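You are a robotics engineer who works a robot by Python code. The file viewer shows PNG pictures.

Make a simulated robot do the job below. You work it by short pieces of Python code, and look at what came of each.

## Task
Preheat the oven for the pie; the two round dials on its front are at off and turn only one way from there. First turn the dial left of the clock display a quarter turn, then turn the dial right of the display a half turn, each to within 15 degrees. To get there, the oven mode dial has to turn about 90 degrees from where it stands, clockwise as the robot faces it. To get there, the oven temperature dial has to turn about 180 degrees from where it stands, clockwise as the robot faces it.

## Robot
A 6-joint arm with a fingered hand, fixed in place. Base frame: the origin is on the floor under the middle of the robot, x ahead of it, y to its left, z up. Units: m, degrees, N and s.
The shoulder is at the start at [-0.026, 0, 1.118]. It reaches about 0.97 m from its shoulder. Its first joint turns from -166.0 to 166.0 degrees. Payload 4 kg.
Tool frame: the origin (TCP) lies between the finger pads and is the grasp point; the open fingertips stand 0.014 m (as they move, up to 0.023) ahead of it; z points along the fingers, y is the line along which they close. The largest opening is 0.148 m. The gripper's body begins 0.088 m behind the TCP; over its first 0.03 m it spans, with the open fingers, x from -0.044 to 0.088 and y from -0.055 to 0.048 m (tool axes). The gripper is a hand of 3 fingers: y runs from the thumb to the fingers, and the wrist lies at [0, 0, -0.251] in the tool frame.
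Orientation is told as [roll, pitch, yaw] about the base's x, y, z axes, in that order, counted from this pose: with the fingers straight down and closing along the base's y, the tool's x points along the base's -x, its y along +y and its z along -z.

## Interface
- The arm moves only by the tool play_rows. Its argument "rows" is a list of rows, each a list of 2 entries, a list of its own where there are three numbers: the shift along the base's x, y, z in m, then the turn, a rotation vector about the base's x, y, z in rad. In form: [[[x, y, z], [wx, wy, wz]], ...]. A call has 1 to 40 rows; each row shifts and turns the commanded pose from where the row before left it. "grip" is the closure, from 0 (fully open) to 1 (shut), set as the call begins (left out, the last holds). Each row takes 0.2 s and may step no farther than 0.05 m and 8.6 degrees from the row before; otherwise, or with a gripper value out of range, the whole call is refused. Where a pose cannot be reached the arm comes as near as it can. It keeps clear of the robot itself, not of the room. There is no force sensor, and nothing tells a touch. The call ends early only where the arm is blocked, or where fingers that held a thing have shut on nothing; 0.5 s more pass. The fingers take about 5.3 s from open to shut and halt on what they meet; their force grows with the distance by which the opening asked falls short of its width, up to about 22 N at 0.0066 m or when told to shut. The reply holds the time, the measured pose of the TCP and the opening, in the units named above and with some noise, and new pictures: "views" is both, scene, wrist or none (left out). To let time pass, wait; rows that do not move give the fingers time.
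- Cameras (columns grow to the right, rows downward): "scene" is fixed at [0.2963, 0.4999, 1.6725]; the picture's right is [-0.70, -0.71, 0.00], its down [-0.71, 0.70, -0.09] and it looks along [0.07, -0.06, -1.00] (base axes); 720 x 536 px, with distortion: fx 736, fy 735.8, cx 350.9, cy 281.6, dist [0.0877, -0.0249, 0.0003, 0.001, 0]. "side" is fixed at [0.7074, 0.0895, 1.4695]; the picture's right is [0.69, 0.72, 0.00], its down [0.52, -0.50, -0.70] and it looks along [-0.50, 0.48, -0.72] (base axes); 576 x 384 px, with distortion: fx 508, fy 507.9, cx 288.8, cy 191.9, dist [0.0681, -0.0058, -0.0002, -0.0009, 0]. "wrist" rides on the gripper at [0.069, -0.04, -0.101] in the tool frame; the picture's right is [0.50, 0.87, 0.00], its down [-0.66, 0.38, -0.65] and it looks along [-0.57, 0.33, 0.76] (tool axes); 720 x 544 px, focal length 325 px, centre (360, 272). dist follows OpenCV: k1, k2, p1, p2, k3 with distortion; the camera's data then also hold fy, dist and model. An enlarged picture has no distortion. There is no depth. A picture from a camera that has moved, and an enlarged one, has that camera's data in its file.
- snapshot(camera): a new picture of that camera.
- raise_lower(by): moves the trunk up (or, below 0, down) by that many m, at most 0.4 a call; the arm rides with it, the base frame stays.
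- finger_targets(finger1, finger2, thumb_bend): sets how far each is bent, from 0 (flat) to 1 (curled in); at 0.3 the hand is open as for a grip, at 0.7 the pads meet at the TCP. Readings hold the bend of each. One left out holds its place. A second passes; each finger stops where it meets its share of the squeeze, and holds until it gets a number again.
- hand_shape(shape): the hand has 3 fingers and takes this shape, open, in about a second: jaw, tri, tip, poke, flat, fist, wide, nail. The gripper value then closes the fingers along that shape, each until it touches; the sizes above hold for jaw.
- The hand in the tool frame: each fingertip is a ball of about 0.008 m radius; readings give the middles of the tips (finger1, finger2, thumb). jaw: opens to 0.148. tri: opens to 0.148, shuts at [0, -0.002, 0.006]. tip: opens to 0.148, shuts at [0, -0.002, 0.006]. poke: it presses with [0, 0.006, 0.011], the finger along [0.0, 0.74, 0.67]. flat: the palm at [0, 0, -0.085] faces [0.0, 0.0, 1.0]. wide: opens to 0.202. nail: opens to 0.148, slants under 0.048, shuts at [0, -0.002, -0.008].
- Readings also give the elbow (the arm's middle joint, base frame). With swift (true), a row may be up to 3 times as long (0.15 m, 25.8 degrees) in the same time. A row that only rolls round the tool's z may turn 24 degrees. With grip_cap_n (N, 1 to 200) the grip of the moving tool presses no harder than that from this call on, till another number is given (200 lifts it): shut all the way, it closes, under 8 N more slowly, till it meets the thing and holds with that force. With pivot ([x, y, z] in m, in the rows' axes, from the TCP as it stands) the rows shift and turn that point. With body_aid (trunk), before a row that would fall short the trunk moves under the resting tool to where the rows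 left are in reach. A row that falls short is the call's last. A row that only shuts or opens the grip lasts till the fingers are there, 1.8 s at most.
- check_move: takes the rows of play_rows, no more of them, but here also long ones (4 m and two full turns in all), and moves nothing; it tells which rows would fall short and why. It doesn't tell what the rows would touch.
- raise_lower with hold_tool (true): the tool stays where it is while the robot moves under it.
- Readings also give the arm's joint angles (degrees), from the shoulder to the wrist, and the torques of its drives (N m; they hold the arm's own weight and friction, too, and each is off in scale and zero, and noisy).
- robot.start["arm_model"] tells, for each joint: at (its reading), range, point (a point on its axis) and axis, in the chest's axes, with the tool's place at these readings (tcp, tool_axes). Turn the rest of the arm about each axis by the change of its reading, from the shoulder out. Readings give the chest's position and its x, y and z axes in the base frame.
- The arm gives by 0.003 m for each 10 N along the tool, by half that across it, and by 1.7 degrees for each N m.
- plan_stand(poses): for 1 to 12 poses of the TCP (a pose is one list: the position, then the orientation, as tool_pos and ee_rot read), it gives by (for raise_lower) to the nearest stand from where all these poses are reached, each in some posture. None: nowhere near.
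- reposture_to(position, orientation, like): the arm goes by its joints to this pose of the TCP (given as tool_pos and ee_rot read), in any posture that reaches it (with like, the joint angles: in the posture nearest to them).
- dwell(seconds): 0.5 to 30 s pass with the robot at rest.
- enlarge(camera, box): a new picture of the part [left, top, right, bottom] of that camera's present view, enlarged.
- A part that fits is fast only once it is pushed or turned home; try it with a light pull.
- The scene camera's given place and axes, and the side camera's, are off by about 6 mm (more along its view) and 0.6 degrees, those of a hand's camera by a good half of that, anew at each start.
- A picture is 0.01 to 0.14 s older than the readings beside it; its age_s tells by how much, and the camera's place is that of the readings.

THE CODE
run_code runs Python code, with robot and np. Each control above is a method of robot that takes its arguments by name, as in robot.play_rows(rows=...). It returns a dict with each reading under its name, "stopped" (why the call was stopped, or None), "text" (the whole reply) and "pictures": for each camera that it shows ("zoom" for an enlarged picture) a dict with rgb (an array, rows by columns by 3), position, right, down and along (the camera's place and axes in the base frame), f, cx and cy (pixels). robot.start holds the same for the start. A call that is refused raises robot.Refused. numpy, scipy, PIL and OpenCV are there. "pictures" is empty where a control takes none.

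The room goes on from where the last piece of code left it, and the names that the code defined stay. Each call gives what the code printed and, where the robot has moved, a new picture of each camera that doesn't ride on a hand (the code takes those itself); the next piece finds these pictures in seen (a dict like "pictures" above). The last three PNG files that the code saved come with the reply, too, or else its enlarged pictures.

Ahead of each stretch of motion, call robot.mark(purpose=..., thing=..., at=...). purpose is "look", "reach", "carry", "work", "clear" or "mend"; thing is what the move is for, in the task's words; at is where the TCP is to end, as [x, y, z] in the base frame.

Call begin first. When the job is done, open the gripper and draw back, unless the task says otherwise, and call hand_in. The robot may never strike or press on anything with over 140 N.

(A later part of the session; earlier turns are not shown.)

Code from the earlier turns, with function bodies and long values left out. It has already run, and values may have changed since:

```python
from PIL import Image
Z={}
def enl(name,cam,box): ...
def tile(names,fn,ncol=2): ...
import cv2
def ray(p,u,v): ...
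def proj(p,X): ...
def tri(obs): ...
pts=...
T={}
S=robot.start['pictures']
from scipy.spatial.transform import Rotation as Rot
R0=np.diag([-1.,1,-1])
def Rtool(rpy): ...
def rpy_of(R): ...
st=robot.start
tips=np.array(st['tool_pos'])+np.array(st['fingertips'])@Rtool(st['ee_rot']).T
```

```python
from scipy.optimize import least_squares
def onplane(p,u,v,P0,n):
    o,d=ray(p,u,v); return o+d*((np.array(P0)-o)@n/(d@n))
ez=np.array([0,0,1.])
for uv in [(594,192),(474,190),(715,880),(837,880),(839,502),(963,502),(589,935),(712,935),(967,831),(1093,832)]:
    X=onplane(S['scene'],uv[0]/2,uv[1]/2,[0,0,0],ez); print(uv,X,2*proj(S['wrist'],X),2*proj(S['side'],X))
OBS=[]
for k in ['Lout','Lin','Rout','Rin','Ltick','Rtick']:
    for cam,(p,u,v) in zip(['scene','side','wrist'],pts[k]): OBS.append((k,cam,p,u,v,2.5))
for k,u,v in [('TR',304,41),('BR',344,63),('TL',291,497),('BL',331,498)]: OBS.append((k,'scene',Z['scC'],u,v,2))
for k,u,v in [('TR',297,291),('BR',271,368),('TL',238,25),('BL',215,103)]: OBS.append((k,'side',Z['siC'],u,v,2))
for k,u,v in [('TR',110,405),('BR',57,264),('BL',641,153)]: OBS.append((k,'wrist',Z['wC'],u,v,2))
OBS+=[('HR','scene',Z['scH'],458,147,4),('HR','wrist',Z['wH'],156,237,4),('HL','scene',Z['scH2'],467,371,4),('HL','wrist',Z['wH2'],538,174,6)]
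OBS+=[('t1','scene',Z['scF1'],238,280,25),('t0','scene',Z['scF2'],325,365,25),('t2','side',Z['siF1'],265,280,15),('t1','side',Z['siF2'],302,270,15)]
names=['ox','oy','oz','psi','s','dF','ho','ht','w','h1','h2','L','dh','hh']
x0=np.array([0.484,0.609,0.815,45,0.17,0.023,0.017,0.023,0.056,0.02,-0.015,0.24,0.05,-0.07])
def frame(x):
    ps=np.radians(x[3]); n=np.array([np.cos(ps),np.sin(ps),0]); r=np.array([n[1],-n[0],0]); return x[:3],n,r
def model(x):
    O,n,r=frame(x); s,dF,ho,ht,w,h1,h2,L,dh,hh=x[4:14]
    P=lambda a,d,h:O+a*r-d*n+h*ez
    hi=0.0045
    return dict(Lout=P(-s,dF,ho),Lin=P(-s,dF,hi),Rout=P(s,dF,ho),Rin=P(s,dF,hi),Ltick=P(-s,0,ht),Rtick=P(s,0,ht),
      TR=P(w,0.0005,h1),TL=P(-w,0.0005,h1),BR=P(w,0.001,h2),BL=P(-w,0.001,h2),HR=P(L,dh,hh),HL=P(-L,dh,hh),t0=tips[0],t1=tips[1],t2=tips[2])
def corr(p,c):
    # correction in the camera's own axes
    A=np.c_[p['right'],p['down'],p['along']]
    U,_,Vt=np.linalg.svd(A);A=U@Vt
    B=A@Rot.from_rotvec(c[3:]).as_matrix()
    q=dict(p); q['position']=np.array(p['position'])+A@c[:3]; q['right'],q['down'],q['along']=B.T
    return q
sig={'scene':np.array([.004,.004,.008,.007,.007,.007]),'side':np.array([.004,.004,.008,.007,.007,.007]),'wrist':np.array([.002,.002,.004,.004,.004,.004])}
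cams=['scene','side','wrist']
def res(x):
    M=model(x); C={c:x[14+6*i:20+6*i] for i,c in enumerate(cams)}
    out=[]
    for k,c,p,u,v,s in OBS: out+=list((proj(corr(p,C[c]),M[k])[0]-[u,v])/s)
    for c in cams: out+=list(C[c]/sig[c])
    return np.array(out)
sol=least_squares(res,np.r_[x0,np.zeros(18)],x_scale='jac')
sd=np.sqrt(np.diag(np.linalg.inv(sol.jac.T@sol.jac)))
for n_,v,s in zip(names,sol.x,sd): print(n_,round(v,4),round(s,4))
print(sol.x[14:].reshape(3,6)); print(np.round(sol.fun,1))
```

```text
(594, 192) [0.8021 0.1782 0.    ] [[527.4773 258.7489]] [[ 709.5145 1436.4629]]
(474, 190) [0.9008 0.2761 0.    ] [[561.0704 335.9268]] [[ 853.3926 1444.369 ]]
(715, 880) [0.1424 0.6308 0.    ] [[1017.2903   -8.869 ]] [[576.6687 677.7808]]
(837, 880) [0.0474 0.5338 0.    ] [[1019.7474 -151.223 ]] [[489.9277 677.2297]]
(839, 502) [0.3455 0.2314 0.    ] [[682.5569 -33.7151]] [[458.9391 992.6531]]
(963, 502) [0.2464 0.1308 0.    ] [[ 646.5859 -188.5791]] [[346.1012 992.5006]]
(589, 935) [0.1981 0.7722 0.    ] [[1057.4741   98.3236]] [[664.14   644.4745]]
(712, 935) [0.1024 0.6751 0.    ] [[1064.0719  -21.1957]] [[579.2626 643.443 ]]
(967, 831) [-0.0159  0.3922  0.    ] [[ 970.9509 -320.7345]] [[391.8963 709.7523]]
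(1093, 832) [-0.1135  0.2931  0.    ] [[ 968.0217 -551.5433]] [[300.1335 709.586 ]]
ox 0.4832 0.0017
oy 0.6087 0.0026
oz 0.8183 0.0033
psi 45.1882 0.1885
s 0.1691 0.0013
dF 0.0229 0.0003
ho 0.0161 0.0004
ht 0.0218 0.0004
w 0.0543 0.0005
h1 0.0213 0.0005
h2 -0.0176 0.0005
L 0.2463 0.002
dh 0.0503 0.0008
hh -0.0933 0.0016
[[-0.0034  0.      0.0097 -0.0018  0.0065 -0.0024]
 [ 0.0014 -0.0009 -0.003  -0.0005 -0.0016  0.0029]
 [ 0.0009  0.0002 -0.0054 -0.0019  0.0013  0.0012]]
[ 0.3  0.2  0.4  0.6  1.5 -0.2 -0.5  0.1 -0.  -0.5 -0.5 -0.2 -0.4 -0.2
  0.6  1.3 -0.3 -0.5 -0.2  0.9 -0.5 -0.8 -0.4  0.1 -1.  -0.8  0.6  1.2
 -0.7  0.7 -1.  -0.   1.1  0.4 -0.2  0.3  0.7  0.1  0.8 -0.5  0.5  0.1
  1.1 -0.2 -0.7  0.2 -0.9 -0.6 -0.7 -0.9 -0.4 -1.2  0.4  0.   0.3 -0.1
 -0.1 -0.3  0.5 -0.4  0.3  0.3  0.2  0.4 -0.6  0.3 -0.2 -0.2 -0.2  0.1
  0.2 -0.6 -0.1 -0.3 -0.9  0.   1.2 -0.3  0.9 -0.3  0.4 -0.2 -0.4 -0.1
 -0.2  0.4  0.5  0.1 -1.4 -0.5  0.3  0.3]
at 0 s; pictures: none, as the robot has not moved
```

```python
X0=sol.x.copy()
O,n,rr=frame(X0); DL=O-X0[4]*rr; DR=O+X0[4]*rr
CC={c:X0[14+6*i:20+6*i] for i,c in enumerate(cams)}
def oven(X): X=np.array(X)-O; return np.array([X@rr,-X@n,X[2]])
print('DL',DL,'DR',DR,n)
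# camera body, hob corner
Xc,e=tri([(corr(S['scene'],CC['scene']),1097/2,185/2),(corr(S['side'],CC['side']),315/2,240/2)]); print('cam body',Rtool(st['ee_rot']).T@(Xc-st['tool_pos']),e)
Xh,e=tri([(corr(S['scene'],CC['scene']),161/2,19/2),(corr(S['wrist'],CC['wrist']),640/2,791/2)]); print('hob corner',oven(Xh),e)
print('counter edge',oven(onplane(corr(Z['scC'],CC['scene']),203,270,Xh-0.004*ez,ez)))
AM=st['arm_model']; q0=np.array(AM['at']); rng=np.array(AM['range'])
def fk(q,rd=None,allp=False):
    rd=rd or st
    R=np.eye(3);t=np.zeros(3);P=[]
    for i in range(7):
        a=np.array(AM['axis'][i]);p=np.array(AM['point'][i])
        P.append(R@p+t)
        if np.linalg.norm(a)<.5: continue
        Ri=Rot.from_rotvec(a/np.linalg.norm(a)*np.radians(q[i]-q0[i])).as_matrix()
        t=t+R@(p-Ri@p);R=R@Ri
    C=np.array(rd['chest axes']).T;c=np.array(rd['chest position'])
    pos=C@(R@np.array(AM['tcp'])+t)+c; Rt=C@R@np.array(AM['tool_axes']).T
    Rt=Rot.from_matrix(Rt).as_matrix()
    if allp: return pos,Rt,[C@p+c for p in P]
    return pos,Rt
print(fk(q0))
idx=[0,1,3,4,5,6]
def ik(pos,R,qi,rd=None):
    def f(x):
        q=np.zeros(7);q[idx]=x;p,Rt=fk(q,rd)
        return np.r_[p-pos,0.3*Rot.from_matrix(Rt@R.T).as_rotvec()]
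    s=least_squares(f,np.array(qi,float)[idx]);q=np.zeros(7);q[idx]=s.x
    return q,np.linalg.norm(s.fun)
def Rd(phi):
    # tool z along n; phi = clock angle of the thumb (-y), clockwise from up as the robot faces the oven
    th=np.cos(np.radians(phi))*ez+np.sin(np.radians(phi))*rr
    y=-th; return np.c_[np.cross(y,n),y,n]
for nm,D in [('L',DL),('R',DR)]:
    for phi in [0,60,120,180,240]:
        q,e=ik(D-0.026*n,Rd(phi),[-50,60,0,90,0,-60,phi-150]); 
        cam=Rd(phi)@[0.069,-0.04,0]
        print(nm,phi,q.round(1),round(e,4),'cam clock',round(np.degrees(np.arctan2(cam@rr,cam[2]))))
```

```text
DL [0.3632 0.7279 0.8183] DR [0.6031 0.4895 0.8183] [0.7048 0.7094 0.    ]
cam body [ 0.076  -0.0446 -0.1151] [0.0004, 0.0004]
hob corner [ 0.2944 -0.0732  0.0904] [0.0003, 0.0003]
counter edge [-0.005  -0.0042  0.0864]
(array([0.4014, 0.3202, 1.0422]), array([[-1.    , -0.0008, -0.0001],
       [-0.0008,  1.    ,  0.0001],
       [ 0.0001,  0.0001, -1.    ]]))
L 0 [ -66.    82.6    0.    67.4   22.2  -67.6 -196.6] 0.0 cam clock 60
L 60 [ -66.    82.6    0.    67.4   22.2  -67.6 -136.6] 0.0 cam clock 120
L 120 [-66.   82.6   0.   67.4  22.2 -67.6 -76.6] 0.0 cam clock 180
L 180 [-66.   82.6   0.   67.4  22.2 -67.6 -16.6] 0.0 cam clock -120
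L 240 [-66.   82.6   0.   67.4  22.2 -67.6  43.4] 0.0 cam clock -60
R 0 [ -31.7   75.4    0.    78.6  -14.5  -70.4 -179.3] 0.0 cam clock 60
R 60 [ -31.7   75.4    0.    78.6  -14.5  -70.4 -119.3] 0.0 cam clock 120
R 120 [-31.7  75.4   0.   78.6 -14.5 -70.4 -59.3] 0.0 cam clock 180
R 180 [-31.7  75.4   0.   78.6 -14.5 -70.4   0.7] 0.0 cam clock -120
R 240 [-31.7  75.4   0.   78.6 -14.5 -70.4  60.7] 0.0 cam clock -60
at 0 s; pictures: none, as the robot has not moved
```

```python
def rows_from(poses,p,R):
    rows=[]
    for p1,R1 in poses:
        rows.append([(p1-p).tolist(),Rot.from_matrix(R1@R.T).as_rotvec().tolist()]);p,R=p1,R1
    return rows
def ease(N,a=0.25):
    t=(np.arange(N)+.5)/N; v=np.minimum(1,np.minimum(t,1-t)/a); return np.cumsum(v)/v.sum()
pre=DL-0.075*n; Rpre=Rd(120)
qp,_=ik(pre,Rpre,[-66,80,0,70,22,-67,-76]);print(qp)
pS=np.array(st['tool_pos']);RS=Rtool(st['ee_rot'])
off=pS-fk(q0)[0]
poses=[]
for s in ease(20,0.2):
    q=q0+(qp-q0)*s;p,R,P=fk(q,allp=True);p=p+off*(1-s);poses.append((p,R))
    tp=p+np.array(st['fingertips'])@R.T
    print(round(s,2),q.round(0),oven(p),'min tip d',round(min(oven(t)[1] for t in tp),3))
rows1=rows_from(poses,pS,RS)
print([(round(np.linalg.norm(a),3),round(np.degrees(np.linalg.norm(b)),1)) for a,b in rows1])
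print(robot.check_move(rows=rows1)['text'])
```

```text
[-67.793   79.1007   0.      79.45    22.9745 -75.7997 -73.9352]
0.01 [-39.  23.   0.  90.  -5.  60. -49.] [0.1438 0.2558 0.2206] min tip d 0.177
0.03 [-39.  25.   0.  89.  -5.  57. -50.] [0.1346 0.2409 0.2104] min tip d 0.161
0.07 [-41.  27.   0.  89.  -4.  52. -51.] [0.1189 0.2168 0.1942] min tip d 0.137
0.12 [-42.  30.   0.  88.  -2.  44. -52.] [0.096  0.185  0.1729] min tip d 0.105
0.19 [-44.  33.   0.  88.  -0.  36. -54.] [0.0691 0.1515 0.1506] min tip d 0.072
0.25 [-46.  37.   0.  87.   1.  27. -55.] [0.0422 0.1214 0.1302] min tip d 0.044
0.31 [-48.  40.   0.  87.   3.  18. -57.] [0.0156 0.0948 0.1118] min tip d 0.021
0.38 [-50.  44.   0.  86.   5.  10. -58.] [-0.0101  0.0721  0.0952] min tip d 0.001
0.44 [-51.  47.   0.  85.   7.   1. -60.] [-0.0345  0.0533  0.0801] min tip d -0.013
0.5 [-53.  51.   0.  85.   9.  -7. -61.] [-0.0573  0.0385  0.0666] min tip d -0.023
0.56 [-55.  54.   0.  84.  10. -16. -63.] [-0.0782  0.0279  0.0543] min tip d -0.028
0.62 [-57.  58.   0.  83.  12. -24. -65.] [-0.0972  0.0215  0.0433] min tip d -0.028
0.69 [-59.  62.   0.  83.  14. -33. -66.] [-0.114   0.0195  0.0334] min tip d -0.024
0.75 [-60.  65.   0.  82.  16. -42. -68.] [-0.1288  0.0219  0.0246] min tip d -0.014
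0.81 [-62.  69.   0.  81.  18. -50. -69.] [-0.1416  0.0286  0.0169] min tip d -0.0
0.88 [-64.  72.   0.  81.  19. -59. -71.] [-0.1525  0.0397  0.0102] min tip d 0.018
0.93 [-66.  75.   0.  80.  21. -66. -72.] [-0.1605  0.053   0.0053] min tip d 0.038
0.97 [-67.  77.   0.  80.  22. -72. -73.] [-0.1655  0.0646  0.0022] min tip d 0.055
0.99 [-68.  79.   0.  80.  23. -75. -74.] [-0.1683  0.0723  0.0005] min tip d 0.065
1.0 [-68.  79.   0.  79.  23. -76. -74.] [-0.1691  0.075   0.    ] min tip d 0.068
[(np.float64(0.007), np.float64(0.9)), (np.float64(0.02), np.float64(2.5)), (np.float64(0.033), np.float64(4.1)), (np.float64(0.045), np.float64(5.7)), (np.float64(0.048), np.float64(6.3)), (np.float64(0.045), np.float64(6.2)), (np.float64(0.042), np.float64(6.0)), (np.float64(0.038), np.float64(5.9)), (np.float64(0.034), np.float64(5.8)), (np.float64(0.03), np.float64(5.7)), (np.float64(0.026), np.float64(5.6)), (np.float64(0.023), np.float64(5.6)), (np.float64(0.02), np.float64(5.6)), (np.float64(0.017), np.float64(5.6)), (np.float64(0.016), np.float64(5.7)), (np.float64(0.017), np.float64(5.8)), (np.float64(0.016), np.float64(5.1)), (np.float64(0.013), np.float64(3.7)), (np.float64(0.008), np.float64(2.2)), (np.float64(0.003), np.float64(0.8))]
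every row is in reach
fingertips at the last pose, as now bent (base frame): [[0.265, 0.729, 0.777], [0.315, 0.679, 0.9], [0.366, 0.629, 0.777]]
at 0 s; pictures: scene, side
```

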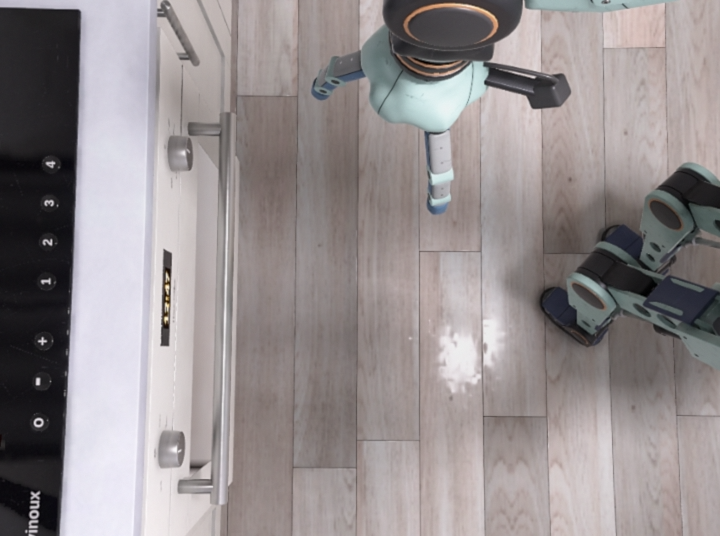

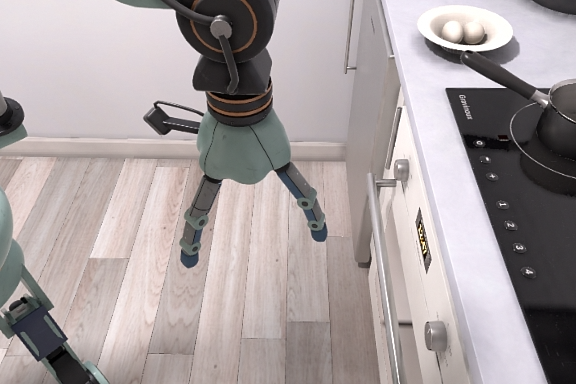

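```python
def ikpos(pos,q):
    q=np.array(q,float)
    def f(x):
        qq=q.copy();qq[[0,1,3]]=x;return fk(qq)[0]-pos
    s=least_squares(f,q[[0,1,3]]);q[[0,1,3]]=s.x;return q
ctrl=pre-0.09*n+0.03*rr+0.02*ez
poses=[];qs=[]
for s in ease(20,0.2):
    p=(1-s)**2*pS+2*s*(1-s)*ctrl+s*s*pre
    q=ikpos(p-off*(1-s),q0+(qp-q0)*s);_,R,P=fk(q,allp=True);poses.append((p,R));qs.append(q)
    tp=p+np.array(st['fingertips'])@R.T
    print(round(s,2),q.round(0),oven(p),'min tip d',round(min(oven(t)[1] for t in tp),3),'wrist',P[5].round(2))
rows1=rows_from(poses,pS,RS)
print([(round(float(np.linalg.norm(a)),3),round(float(np.degrees(np.linalg.norm(b))),1)) for a,b in rows1])
```

```text
0.01 [-39.  23.   0.  90.  -5.  60. -49.] [0.1423 0.2594 0.2209] min tip d 0.18 wrist [0.4  0.32 1.29]
0.03 [-40.  23.   0.  92.  -5.  57. -50.] [0.1291 0.2549 0.2115] min tip d 0.175 wrist [0.39 0.33 1.28]
0.07 [-41.  23.   0.  94.  -4.  52. -51.] [0.1078 0.2474 0.1963] min tip d 0.167 wrist [0.38 0.34 1.26]
0.12 [-44.  24.   0.  97.  -2.  44. -52.] [0.0793 0.237  0.1759] min tip d 0.156 wrist [0.36 0.35 1.24]
0.19 [-46.  26.   0. 100.  -0.  36. -54.] [0.0485 0.2251 0.154 ] min tip d 0.145 wrist [0.34 0.36 1.22]
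0.25 [-48.  28.   0. 102.   1.  27. -55.] [0.0198 0.2133 0.1335] min tip d 0.134 wrist [0.32 0.37 1.19]
0.31 [-50.  30.   0. 104.   3.  18. -57.] [-0.0069  0.2015  0.1145] min tip d 0.123 wrist [0.3  0.38 1.16]
0.38 [-52.  33.   0. 106.   5.  10. -58.] [-0.0317  0.1898  0.0969] min tip d 0.114 wrist [0.28 0.39 1.14]
0.44 [-54.  36.   0. 106.   7.   1. -60.] [-0.0544  0.1781  0.0807] min tip d 0.105 wrist [0.26 0.4  1.11]
0.5 [-56.  39.   0. 107.   9.  -7. -61.] [-0.0752  0.1665  0.066 ] min tip d 0.097 wrist [0.24 0.41 1.08]
0.56 [-58.  42.   0. 107.  10. -16. -63.] [-0.0939  0.1549  0.0527] min tip d 0.089 wrist [0.22 0.42 1.06]
0.62 [-60.  46.   0. 106.  12. -24. -65.] [-0.1106  0.1433  0.0409] min tip d 0.083 wrist [0.21 0.43 1.03]
0.69 [-62.  50.   0. 104.  14. -33. -66.] [-0.1254  0.1318  0.0305] min tip d 0.077 wrist [0.19 0.44 1.  ]
0.75 [-63.  55.   0. 102.  16. -42. -68.] [-0.1381  0.1204  0.0215] min tip d 0.073 wrist [0.18 0.44 0.97]
0.81 [-65.  60.   0.  99.  18. -50. -69.] [-0.1489  0.109   0.014 ] min tip d 0.069 wrist [0.16 0.45 0.94]
0.88 [-66.  65.   0.  95.  19. -59. -71.] [-0.1576  0.0976  0.0079] min tip d 0.067 wrist [0.15 0.47 0.9 ]
0.93 [-67.  71.   0.  89.  21. -66. -72.] [-0.1636  0.0877  0.0037] min tip d 0.067 wrist [0.14 0.48 0.87]
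0.97 [-67.  75.   0.  85.  22. -72. -73.] [-0.167   0.0806  0.0014] min tip d 0.068 wrist [0.14 0.49 0.84]
0.99 [-68.  78.   0.  81.  23. -75. -74.] [-0.1686  0.0764  0.0003] min tip d 0.069 wrist [0.13 0.49 0.82]
1.0 [-68.  79.   0.  79.  23. -76. -74.] [-0.1691  0.075   0.    ] min tip d 0.068 wrist [0.13 0.5  0.82]
[(0.006, 0.8), (0.017, 2.2), (0.027, 3.6), (0.037, 4.8), (0.04, 5.2), (0.037, 5.1), (0.035, 5.0), (0.033, 4.9), (0.03, 5.0), (0.028, 5.1), (0.026, 5.3), (0.024, 5.6), (0.021, 5.9), (0.019, 6.3), (0.017, 6.8), (0.016, 7.5), (0.012, 7.3), (0.008, 5.8), (0.005, 3.9), (0.002, 1.4)]
at 0 s; pictures: none, as the robot has not moved
```

```python
c=robot.check_move(rows=rows1);print(c['text'])
assert 'every row is in reach' in c['text']
robot.mark(purpose='reach',thing='oven mode dial (left of the clock display)',at=(DL-0.026*n).round(4).tolist())
r1=robot.play_rows(rows=rows1,grip=0.53,views='both')
print(r1['text'],r1['stopped'])
cmdp,cmdR=poses[-1]
Image.fromarray(r1['pictures']['wrist']['rgb']).save('w.png')
```

```text
every row is in reach
fingertips at the last pose, as now bent (base frame): [[0.265, 0.729, 0.777], [0.315, 0.679, 0.9], [0.365, 0.629, 0.777]]
clock: 4.4
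tool_pos: [0.3121, 0.6751, 0.8183]
ee_rot: [90.3, -60.3, -45.1]
grip_width: 0.0704
shape: jaw
bend: [0.51, 0.51, 0.51]
fingertips: [[0.0373, 0.0216, 0.0048], [-0.0371, 0.0208, 0.0049], [0.0002, -0.043, 0.0062]]
joint angles: [-67.9, 79.2, 0.0, 79.6, 23.0, -76.1, -74.0]
joint torques: [-1.95, -14.53, -0.08, -3.73, -0.1, -1.38, 0.05]
elbow: [0.1164, 0.3479, 1.1305]
joints allow a turn about the tool's z of: [240.0, -90.0]
trunk travel left (down, up): [-0.268, 0.049]
chest position: [-0.0587, -0.0001, 1.1224]
chest axes: [[0.9903, 0.0, -0.139], [0.0, 1.0, 0.0], [0.139, 0.0, 0.9903]] None
at 4 s; pictures: scene, side, w.png
```

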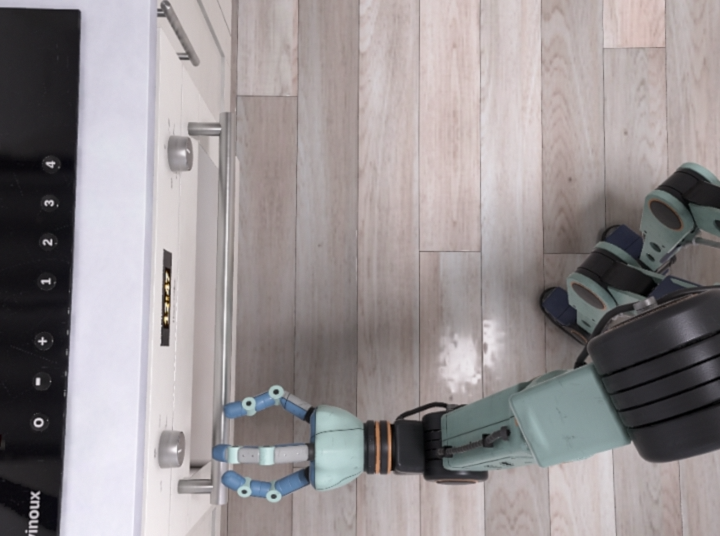

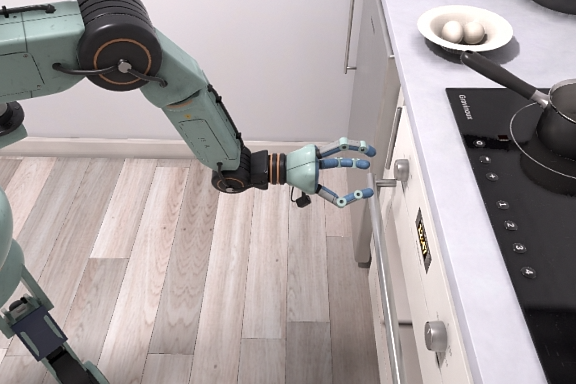

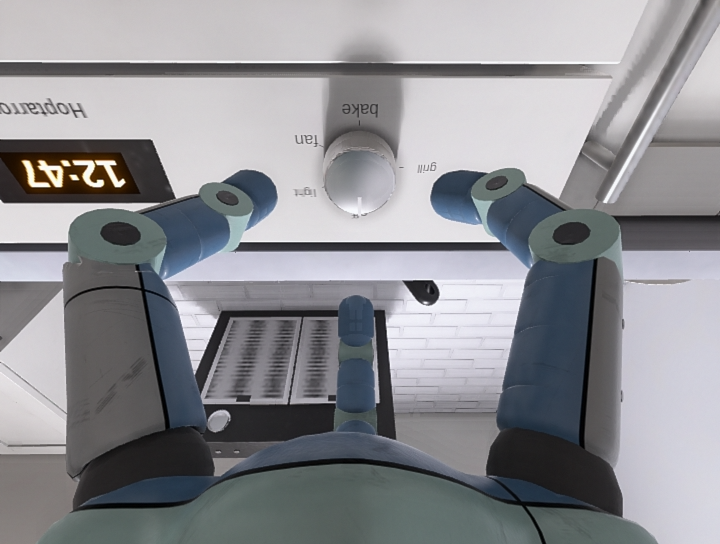

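```python
enl('w1L','wrist',[280,110,440,230]); enl('w1C','wrist',[0,90,200,240])
enl('sc1','scene',[140,380,320,515]); enl('si1','side',[325,130,430,215])
def circle(C,rad,N=48):
    a=np.linspace(0,2*np.pi,N,endpoint=False); return C+rad*(np.outer(np.cos(a),ez)+np.outer(np.sin(a),rr))
def overlay(name,cam,P,col=(255,0,0)):
    im=Z[name]['rgb'].copy()
    for u,v in proj(corr(Z[name],CC[cam]),P):
        if abs(u)<5e3 and abs(v)<5e3: cv2.circle(im,(int(round(u)),int(round(v))),1,col,-1)
    Z[name+'o']=dict(rgb=im)
tips1=np.array(r1['tool_pos'])+np.array(r1['fingertips'])@Rtool(r1['ee_rot']).T
M=model(X0)
P=np.vstack([circle(DL,0.021),circle(DL-0.022*n,0.019),np.array(list(M.values())),tips1])
for a,c_ in [('w1L','wrist'),('w1C','wrist'),('sc1','scene'),('si1','side')]: overlay(a,c_,P)
tile(['w1L','w1C'],'a.png');tile(['w1Lo','w1Co'],'b.png');tile(['sc1o','si1o'],'c.png')
print(cmdp, rpy_of(cmdR))
for i in range(4):
    s_=robot.snapshot(camera='wrist'); print(s_.get('tool_pos'),s_.get('ee_rot'),s_.get('clock'),s_['pictures']['wrist']['position'])
```

```text
w1L {'position': array([0.2399, 0.6049, 0.737 ]), 'right': array([-0.7103,  0.7039, -0.0038]), 'down': array([-0.4625, -0.4626,  0.7564]), 'along': array([0.5306, 0.5391, 0.6542]), 'f': 1461.2, 'cx': 360.0, 'cy': 731.0, 'age_s': 0.039, 'rgb': (544, 720, 3)}
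w1C {'position': array([0.2399, 0.6049, 0.737 ]), 'right': array([-0.7103,  0.7039, -0.0038]), 'down': array([-0.4625, -0.4626,  0.7564]), 'along': array([0.5306, 0.5391, 0.6542]), 'f': 1168.9, 'cx': 1296.0, 'cy': 657.2, 'age_s': 0.039, 'rgb': (544, 720, 3)}
sc1 {'position': array([0.2963, 0.4999, 1.6725]), 'right': array([-0.7013, -0.7129,  0.    ]), 'down': array([-0.7099,  0.6984, -0.0912]), 'along': array([ 0.065 , -0.0639, -0.9958]), 'f': 2967.0, 'cx': 843.6, 'cy': -393.3, 'age_s': 0.052, 'rgb': (540, 720, 3)}
si1 {'position': array([0.7074, 0.0895, 1.4695]), 'right': array([0.6931, 0.7209, 0.    ]), 'down': array([ 0.5177, -0.4978, -0.6958]), 'along': array([-0.5016,  0.4823, -0.7182]), 'f': 2296.9, 'cx': -111.5, 'cy': 279.6, 'age_s': 0.033, 'rgb': (384, 576, 3)}
[0.3103 0.6747 0.8183] [ 90.     -60.     -44.8118]
None None None [0.2399 0.6049 0.737 ]
None None None [0.2399 0.6049 0.737 ]
None None None [0.2399 0.6049 0.737 ]
None None None [0.2399 0.6049 0.737 ]
at 4 s; pictures: a.png, b.png, c.png
```

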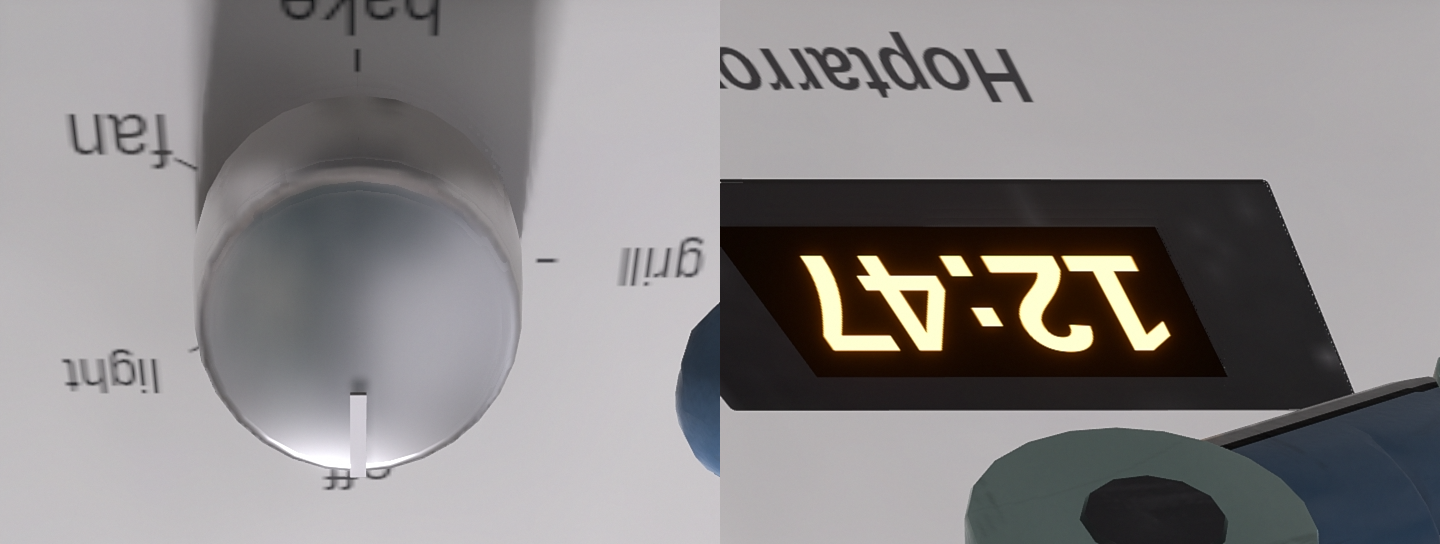

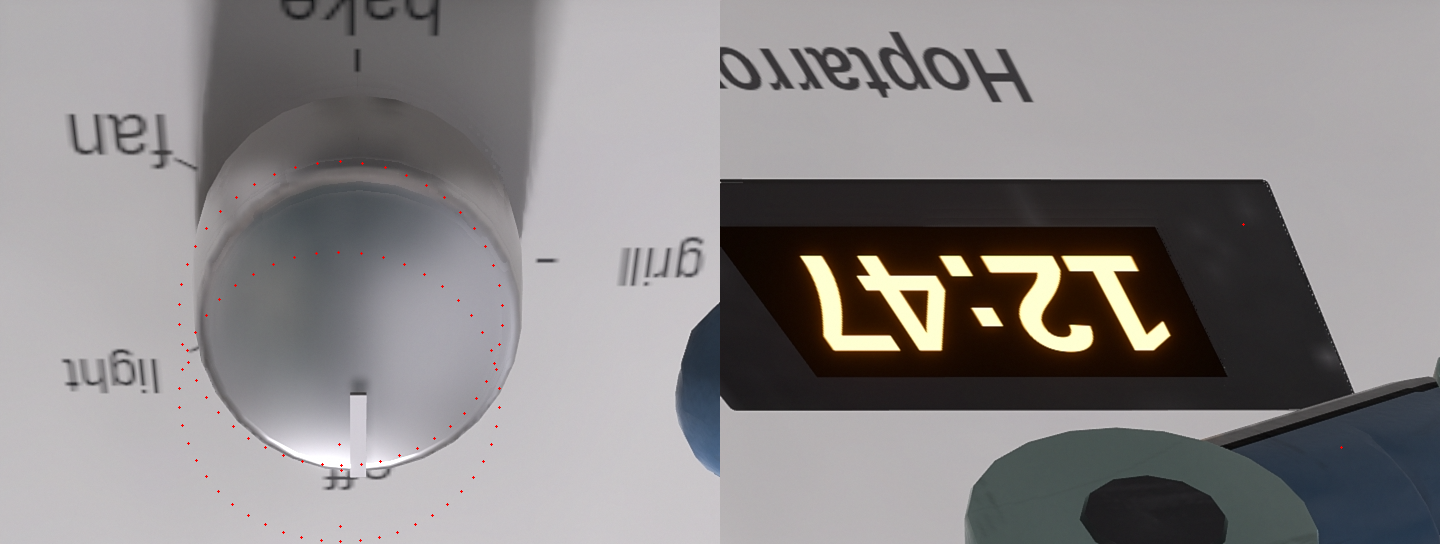

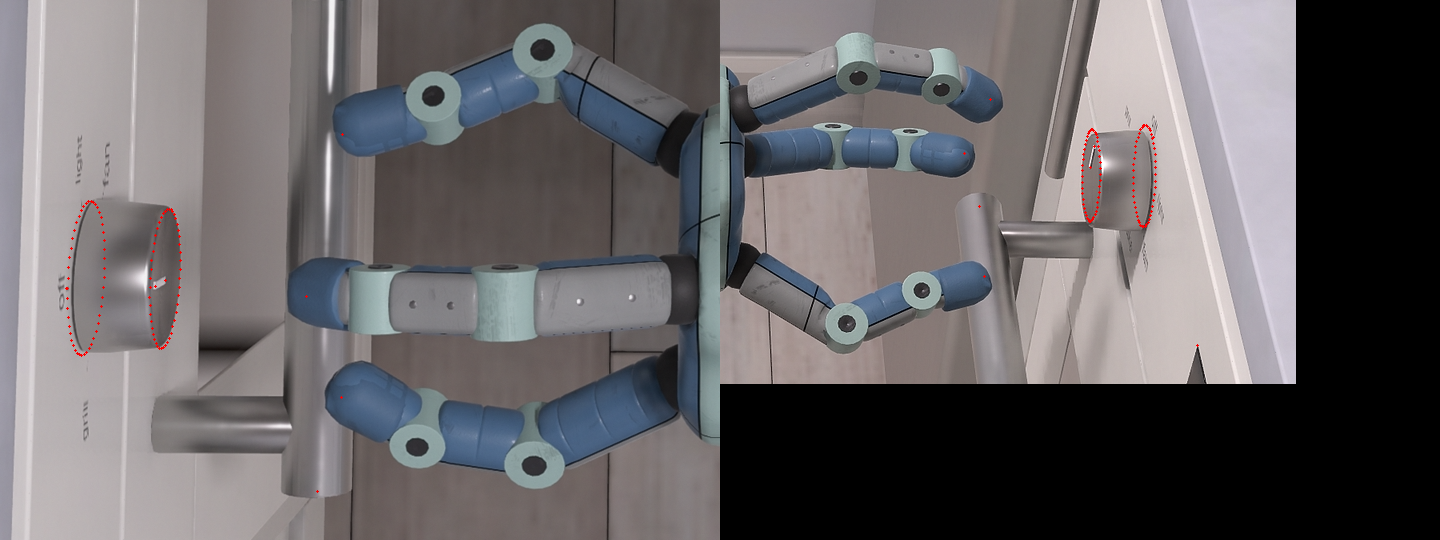

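```python
fa=np.radians([30,150,270])  # finger1, finger2, thumb directions in tool xy
def pin(f,side,rho,z,w):
    e=np.array([np.cos(fa[f]),np.sin(fa[f]),0]);t=np.array([-e[1],e[0],0]); return rho*e+side*w*t+np.array([0,0,z])
W1=r1['pictures']['wrist']
VIEWS=[st,r1]
# (view, cam, pic, finger, side, joint, u, v, sigma)
PINS=[(0,'wrist',S['wrist'],2,1,0,106,232,1),(0,'wrist',S['wrist'],2,1,1,122.5,151,1),(0,'wrist',S['wrist'],0,-1,0,597,231.5,1),(0,'wrist',S['wrist'],0,-1,1,579,151.5,1),
(0,'scene',Z['scF1'],1,-1,0,362,198,3),(0,'scene',Z['scF1'],1,-1,1,252,282,3),(0,'scene',Z['scF2'],0,1,0,257,88,3),(0,'scene',Z['scF2'],0,1,1,261,284,3),
(0,'side',Z['siF1'],2,-1,0,351,18,3),(0,'side',Z['siF1'],2,-1,1,305,201,2),(0,'side',Z['siF2'],1,1,0,199,62,2),(0,'side',Z['siF2'],1,1,1,267,215,2),
(1,'wrist',W1,2,1,0,119,234,1),(1,'wrist',W1,2,1,1,227,198,1),(1,'wrist',W1,0,-1,0,572,233,1),(1,'wrist',W1,0,-1,1,497,183,1),
(1,'scene',Z['sc1'],2,-1,0,542,49,1.5),(1,'scene',Z['sc1'],2,-1,1,433,95,1.5),(1,'scene',Z['sc1'],0,1,0,534,466,1.5),(1,'scene',Z['sc1'],0,1,1,417,447,1.5),
(1,'side',Z['si1'],1,1,0,138,77,1.5),(1,'side',Z['si1'],1,1,1,221,89,1.5),(1,'side',Z['si1'],2,-1,0,127,323,1.5),(1,'side',Z['si1'],2,-1,1,202,290,1.5)]
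OB2=[(k,c,p,u,v,s,0) for k,c,p,u,v,s in OBS if k[0]!='t']
OB2+=[('Lin','wrist',Z['w1L'],358,395,2,1),('Lout','wrist',Z['w1L'],358,477,3,1),('L180','wrist',Z['w1L'],358,60,2,1),('L270','wrist',Z['w1L'],546,260,2,1),('BL','wrist',Z['w1C'],546,180,2,1),('TR','wrist',Z['w1C'],13,409,3,1)]
def model2(x,hi):
    M=model(x);O,n,r=frame(x);s,dF,ho,ht=x[4:8];P=lambda a,d,h:O+a*r-d*n+h*ez
    M['Lin']=P(-s,dF,hi);M['Rin']=P(s,dF,hi);M['L180']=P(-s,0,-ht);M['L270']=P(-s-ht,0,0);M['R180']=P(s,0,-ht);return M
def posed(rd,e):
    p=np.array(rd['tool_pos']);R=Rtool(rd['ee_rot']);dR=Rot.from_rotvec(e[3:]).as_matrix()
    return p+e[:3],dR@R,p,dR
def campose(p,cam,c,rd,e):
    q=corr(p,c)
    if cam=='wrist':
        p1,R1,p0,dR=posed(rd,e);q['position']=p1+dR@(q['position']-p0)
        for k in ['right','down','along']: q[k]=dR@q[k]
    return q
def unpack(x):
    nv=len(VIEWS)
    return x[:14],{c:x[14+6*i:20+6*i] for i,c in enumerate(cams)},x[32],x[33:35],x[35:59].reshape(2,3,2,2),x[59:59+6*nv].reshape(nv,6)
def res2(x):
    xo,C,hi,w,F,E=unpack(x);M=model2(xo,hi);out=[]
    for k,c,p,u,v,s,vi in OB2: out+=list((proj(campose(p,c,C[c],VIEWS[vi],E[vi]),M[k])[0]-[u,v])/s)
    for vi,c,p,f,sd_,j,u,v,s in PINS:
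        p1,R1,_,_=posed(VIEWS[vi],E[vi]);X=p1+R1@pin(f,sd_,*F[vi,f,j],w[j])
        out+=list((proj(campose(p,c,C[c],VIEWS[vi],E[vi]),X)[0]-[u,v])/s)
    out+=list(((F[0]-F[0].mean(0))/0.0003).ravel())+list(((F[1]-F[1].mean(0))/0.001).ravel())
    Ls=np.linalg.norm(F[:,:,0]-F[:,:,1],axis=-1);out+=list(((Ls-Ls.mean())/0.0001).ravel())
    for c in cams: out+=list(C[c]/sig[c])
    out+=list((E/np.array([.0008]*3+[.003]*3)).ravel())
    return np.array(out)
F0=np.zeros((2,3,2,2));F0[0,:,0]=[.065,-.045];F0[0,:,1]=[.077,-.015];F0[1,:,0]=[.06,-.045];F0[1,:,1]=[.055,-.015]
xi=np.r_[X0,0.0045,0.011,0.010,F0.ravel(),np.zeros(12)]
sol2=least_squares(res2,xi,x_scale='jac');sd=np.sqrt(np.diag(np.linalg.inv(sol2.jac.T@sol2.jac)))
for n_,v,s in zip(names,sol2.x,sd): print(n_,round(v,4),round(s,4))
xo,C2,hi,w,F,E=unpack(sol2.x);print(C2,hi,w,F,E,sep='\n');print(np.round(sol2.fun,1))
O2,n2,rr2=frame(xo);print('shift of left dial (right,out,up)',oven(O2-xo[4]*rr2)-oven(DL),'right',oven(O2+xo[4]*rr2)-oven(DR))
```

```text
ox 0.486 0.0009
oy 0.6127 0.0008
oz 0.8155 0.0008
psi 44.9902 0.1192
s 0.1705 0.0004
dF 0.0232 0.0002
ho 0.0192 0.0003
ht 0.0249 0.0002
w 0.0548 0.0002
h1 0.0243 0.0004
h2 -0.0154 0.0003
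L 0.2483 0.0009
dh 0.0505 0.0006
hh -0.0909 0.0013
{'scene': array([-0.0017, -0.0011,  0.0034, -0.0044,  0.0008,  0.0009]), 'side': array([-0.0016, -0.0028, -0.0075, -0.0017,  0.0058,  0.0018]), 'wrist': array([ 0.0003,  0.0041, -0.0056,  0.    ,  0.004 ,  0.0025])}
0.0075493787028208005
[0.008  0.0074]
[[[[ 0.0654 -0.0483]
   [ 0.0772 -0.0161]]

  [[ 0.0661 -0.0485]
   [ 0.0778 -0.0163]]

  [[ 0.0655 -0.0485]
   [ 0.0779 -0.0165]]]


 [[[ 0.0646 -0.0451]
   [ 0.0579 -0.0114]]

  [[ 0.0624 -0.045 ]
   [ 0.0547 -0.0116]]

  [[ 0.0651 -0.0453]
   [ 0.0504 -0.0143]]]]
[[ 0.0007  0.0003 -0.0001 -0.0007  0.0012 -0.0002]
 [-0.0007 -0.0003  0.     -0.0033 -0.0019 -0.002 ]]
[ 0.3  0.5  0.1  0.1  1.8 -0.2 -0.4  0.4 -0.4 -1.2 -0.2 -0.  -0.5  0.
  0.8  1.5 -0.4 -0.7 -0.1  0.9 -0.3 -0.6 -0.6  0.1 -1.2 -0.5  0.5  0.8
 -0.5  1.  -1.2  0.3  1.5  0.7 -0.3  0.6  0.6  0.5  1.4 -0.2  0.4  0.5
  1.6  0.  -0.6  0.5 -1.3 -0.  -0.8 -0.8 -0.9 -0.8  1.  -0.1  0.1 -0.8
 -0.3 -1.   1.  -0.9 -0.4  0.6  0.6  0.1 -1.4  1.3 -0.5 -0.4 -0.6 -0.3
 -0.2 -0.3 -0.8 -0.3  0.8  1.   0.9 -0.6 -0.3 -0.6  0.6 -1.7  0.8  0.
  1.  -0.2  0.4  0.2  0.2 -0.3 -0.  -0.5 -0.2  0.3  0.2 -0.4  1.1 -0.4
 -1.1 -0.2 -0.4  0.5  0.9  0.7 -1.9  2.1 -0.3  0.1 -0.5  1.1 -0.5 -1.1
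 -1.2 -0.8  0.2  0.6 -0.1 -0.2 -0.2 -1.3 -0.4  0.3  0.7  0.9  1.   0.4
 -0.8  0.5 -1.5  0.7  1.4 -0.2  0.6  0.1 -0.6 -0.2  0.9 -0.8  0.6  0.1
  3.5  1.  -1.6  0.1  0.4  0.8  1.1 -0.2 -3.9 -1.9 -0.1 -0.1 -0.  -0.
 -0.   0.3 -0.4 -0.3  0.4 -0.6  0.1  0.1 -0.4 -0.7 -0.9 -0.2  0.8  0.3
  0.1  2.  -1.4  0.   1.   0.6  0.9  0.4 -0.2 -0.2  0.4 -0.1 -0.9 -0.3
  0.1 -1.1 -0.6 -0.7]
shift of left dial (right,out,up) [-0.0022 -0.0054 -0.0028] right [ 0.0007 -0.0042 -0.0028]
at 4 s; pictures: none, as the robot has not moved
```

```python
X1=xo.copy();CC=C2
O,n,rr=frame(X1); DL=O-X1[4]*rr; DR=O+X1[4]*rr
bias=np.array([0.0009,0.0002,0.0])   # true minus commanded
cmdp=cmdp+bias
def lin(p0,R0_,p1,R1,ss):
    rv=Rot.from_matrix(R1@R0_.T).as_rotvec()
    return [(p0+(p1-p0)*s,Rot.from_rotvec(rv*s).as_matrix()@R0_) for s in ss]
def go(poses,**kw):
    global cmdp,cmdR
    r=robot.play_rows(rows=rows_from(poses,cmdp,cmdR),**kw)
    cmdp,cmdR=poses[-1]
    print(r['text'],'\nstopped:',r['stopped'],'\ncmd',cmdp,'oven',oven(r['tool_pos']))
    return r
def centre(r):
    t=np.array(r['fingertips']);A=np.c_[2*t[:,:2],np.ones(3)];x=np.linalg.solve(A,(t[:,:2]**2).sum(1));return x[:2],np.sqrt(x[2]+x[0]**2+x[1]**2)
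gL=DL-0.019*n
robot.mark(purpose='reach',thing='oven mode dial (left of the clock display)',at=gL.round(4).tolist())
r2=go(lin(cmdp,cmdR,gL,Rd(120),ease(6,0.3)),grip=0.6)
if r2['stopped'] is None and np.linalg.norm(np.array(r2['tool_pos'])-gL)<0.004:
    r3=go([(cmdp,cmdR)],grip=1.0,views='wrist')
    print(centre(r3))
    enl('w2','wrist',[240,130,480,350]);enl('sc2','scene',[130,395,270,500]); enl('si2','side',[345,135,435,205])
    tile(['w2','sc2','si2'],'a.png')
```

```text
clock: 6.1
tool_pos: [0.3522, 0.721, 0.8172]
ee_rot: [90.3, -60.0, -45.3]
grip_width: 0.057
shape: jaw
bend: [0.54, 0.54, 0.55]
fingertips: [[0.0311, 0.0182, 0.0058], [-0.0319, 0.0179, 0.0055], [0.0002, -0.037, 0.0053]]
joint angles: [-66.0, 84.1, 0.0, 63.3, 22.5, -65.4, -77.8]
joint torques: [-2.4, -15.47, 0.68, -4.33, -0.12, -1.15, -0.01]
elbow: [0.1244, 0.3448, 1.0959]
joints allow a turn about the tool's z of: [250.0, -90.0]
trunk travel left (down, up): [-0.268, 0.049]
chest position: [-0.0586, -0.0002, 1.1225]
chest axes: [[0.9903, 0.0, -0.1391], [0.0, 1.0, 0.0001], [0.1391, -0.0001, 0.9903]] 
stopped: None 
cmd [0.352  0.7198 0.8155] oven [-0.1712  0.018   0.0017]
clock: 7.6
tool_pos: [0.352, 0.7192, 0.8166]
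ee_rot: [90.0, -60.1, -44.9]
grip_width: 0.0349
shape: jaw
bend: [0.61, 0.61, 0.6]
fingertips: [[0.02, 0.0117, 0.0057], [-0.0211, 0.0129, 0.0059], [-0.0004, -0.0256, 0.0051]]
joint angles: [-66.0, 84.1, 0.0, 63.3, 22.6, -65.3, -77.8]
joint torques: [-3.93, -16.06, 0.07, -4.49, -0.59, -1.65, -0.08]
elbow: [0.1244, 0.3448, 1.0959]
joints allow a turn about the tool's z of: [250.0, -90.0]
trunk travel left (down, up): [-0.268, 0.049]
chest position: [-0.0584, -0.0, 1.1225]
chest axes: [[0.9903, 0.0, -0.1393], [0.0, 1.0, -0.0001], [0.1393, 0.0001, 0.9903]] 
stopped: None 
cmd [0.352  0.7198 0.8155] oven [-0.1701  0.0195  0.0011]
(array([-0.0009, -0.0011]), np.float64(0.024530136154355085))
w2 {'position': array([0.2817, 0.6504, 0.737 ]), 'right': array([-0.7088,  0.7054, -0.0023]), 'down': array([-0.4628, -0.4626,  0.7562]), 'along': array([0.5323, 0.5371, 0.6542]), 'f': 802.9, 'cx': 360.0, 'cy': 351.1, 'age_s': 0.044, 'rgb': (544, 720, 3)}
sc2 {'position': array([0.2963, 0.4999, 1.6725]), 'right': array([-0.7013, -0.7129,  0.    ]), 'down': array([-0.7099,  0.6984, -0.0912]), 'along': array([ 0.065 , -0.0639, -0.9958]), 'f': 3813.3, 'cx': 1135.1, 'cy': -582.2, 'age_s': 0.024, 'rgb': (540, 720, 3)}
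si2 {'position': array([0.7074, 0.0895, 1.4695]), 'right': array([0.6931, 0.7209, 0.    ]), 'down': array([ 0.5177, -0.4978, -0.6958]), 'along': array([-0.5016,  0.4823, -0.7182]), 'f': 2792.1, 'cx': -266.1, 'cy': 312.1, 'age_s': 0.038, 'rgb': (384, 576, 3)}
at 8 s; pictures: scene, side, a.png
```

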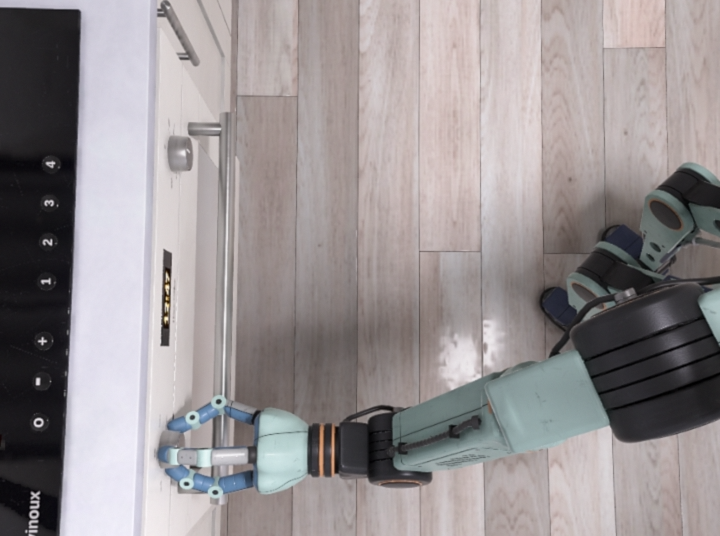

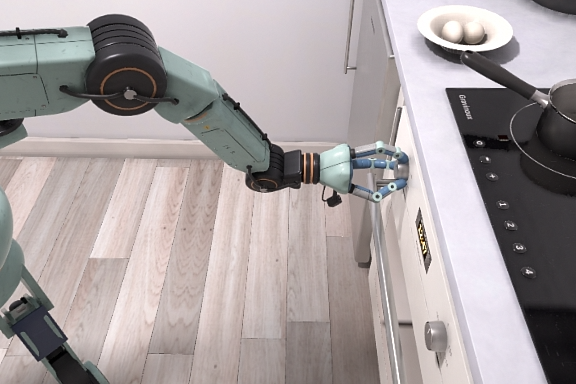

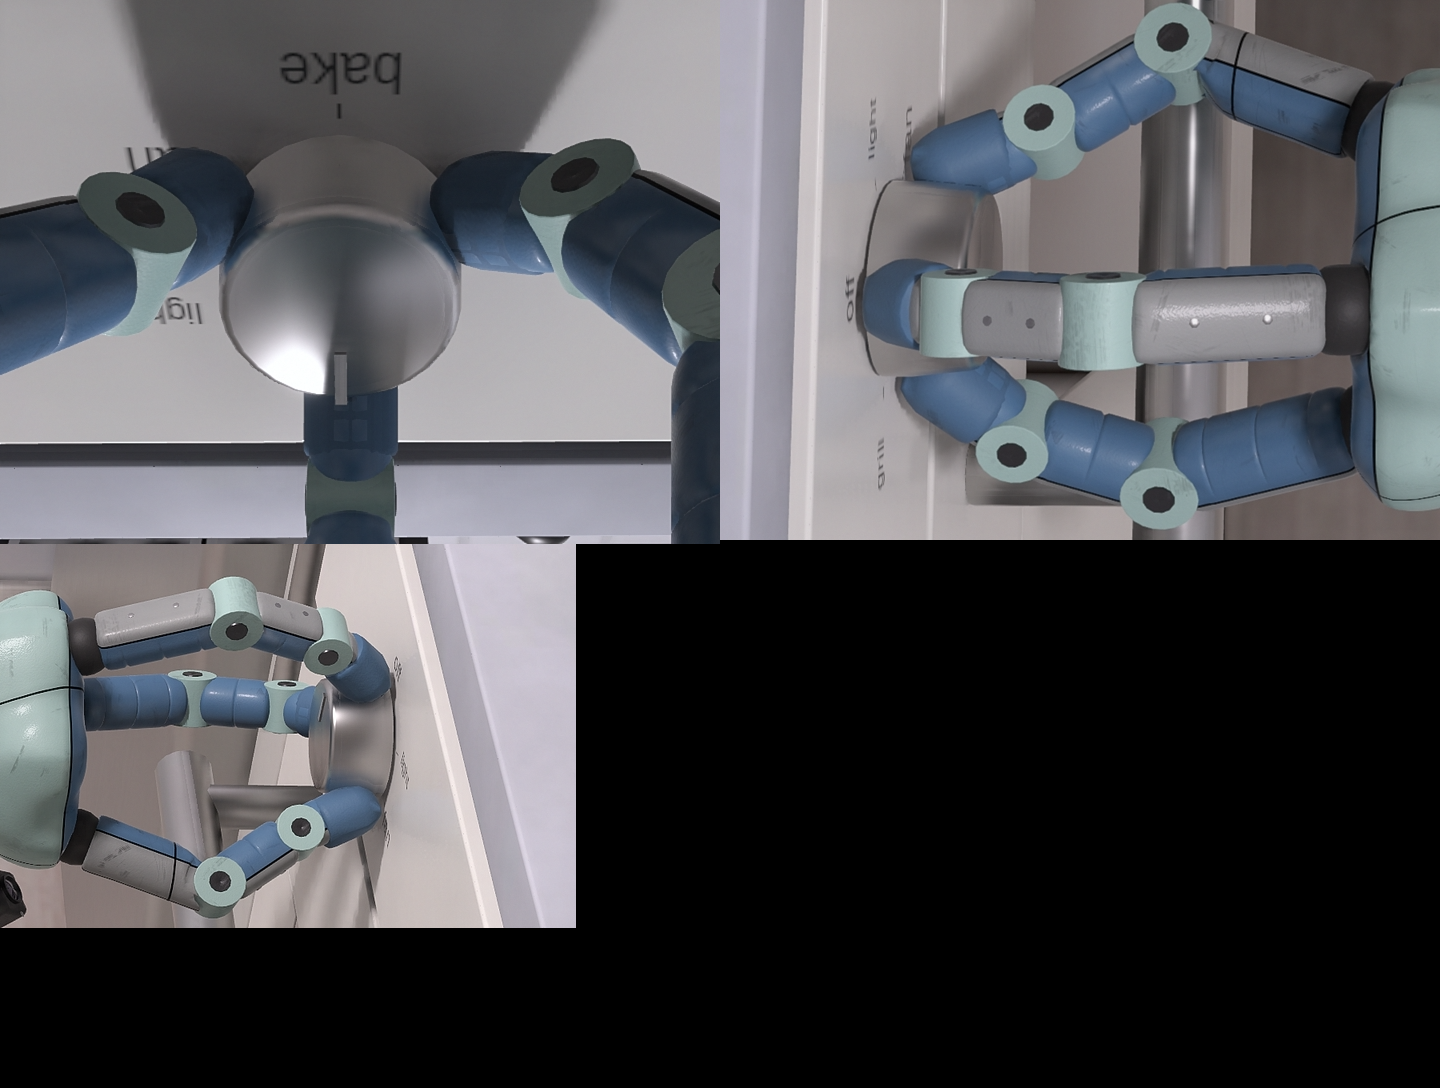

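```python
def turn(deg,N,piv,a=0.2):
    C=cmdp+cmdR@np.array(piv);out=[]
    for s in ease(N,a):
        Q=Rot.from_rotvec(n*np.radians(deg)*s).as_matrix();out.append((C+Q@(cmdp-C),Q@cmdR))
    return out
ps=turn(90,14,[-0.0007,-0.001,0])
robot.mark(purpose='work',thing='oven mode dial (left of the clock display)',at=ps[-1][0].round(4).tolist())
r4=go(ps,views='wrist');print(centre(r4))
enl('w3','wrist',[240,130,480,350]);enl('sc3','scene',[130,415,220,485]); enl('si3','side',[372,148,432,193])
tile(['w3','sc3','si3'],'a.png')
```

```text
clock: 10.7
tool_pos: [0.3535, 0.7209, 0.8183]
ee_rot: [90.4, 30.0, -44.9]
grip_width: 0.0343
shape: jaw
bend: [0.61, 0.61, 0.6]
fingertips: [[0.02, 0.0117, 0.0057], [-0.0211, 0.0129, 0.0059], [-0.0005, -0.0247, 0.0064]]
joint angles: [-65.9, 84.2, 0.0, 63.2, 22.6, -65.5, 12.3]
joint torques: [-1.31, -11.9, -0.19, -2.21, 0.62, -0.34, -0.01]
elbow: [0.1251, 0.3445, 1.0957]
joints allow a turn about the tool's z of: [160.0, -180.0]
trunk travel left (down, up): [-0.268, 0.049]
chest position: [-0.0588, -0.0002, 1.1225]
chest axes: [[0.9903, 0.0, -0.1389], [0.0, 1.0, 0.0001], [0.1389, -0.0001, 0.9903]] 
stopped: None 
cmd [0.3528 0.719  0.8169] oven [-0.1702  0.0172  0.0028]
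(array([-0.0009, -0.0005]), np.float64(0.024214818886938144))
w3 {'position': array([0.2251, 0.7055, 0.8171]), 'right': array([-0.0027, -0.0037,  1.    ]), 'down': array([ 0.0726, -0.9973, -0.0036]), 'along': array([0.9973, 0.0726, 0.0029]), 'f': 802.9, 'cx': 360.0, 'cy': 351.1, 'age_s': 0.024, 'rgb': (544, 720, 3)}
sc3 {'position': array([0.2963, 0.4999, 1.6725]), 'right': array([-0.7013, -0.7129,  0.    ]), 'down': array([-0.7099,  0.6984, -0.0912]), 'along': array([ 0.065 , -0.0639, -0.9958]), 'f': 5713.1, 'cx': 1713.1, 'cy': -1025.4, 'age_s': 0.037, 'rgb': (540, 720, 3)}
si3 {'position': array([0.7074, 0.0895, 1.4695]), 'right': array([0.6931, 0.7209, 0.    ]), 'down': array([ 0.5177, -0.4978, -0.6958]), 'along': array([-0.5016,  0.4823, -0.7182]), 'f': 4339.9, 'cx': -675.5, 'cy': 374.3, 'age_s': 0.051, 'rgb': (384, 576, 3)}
at 11 s; pictures: scene, side, a.png
```

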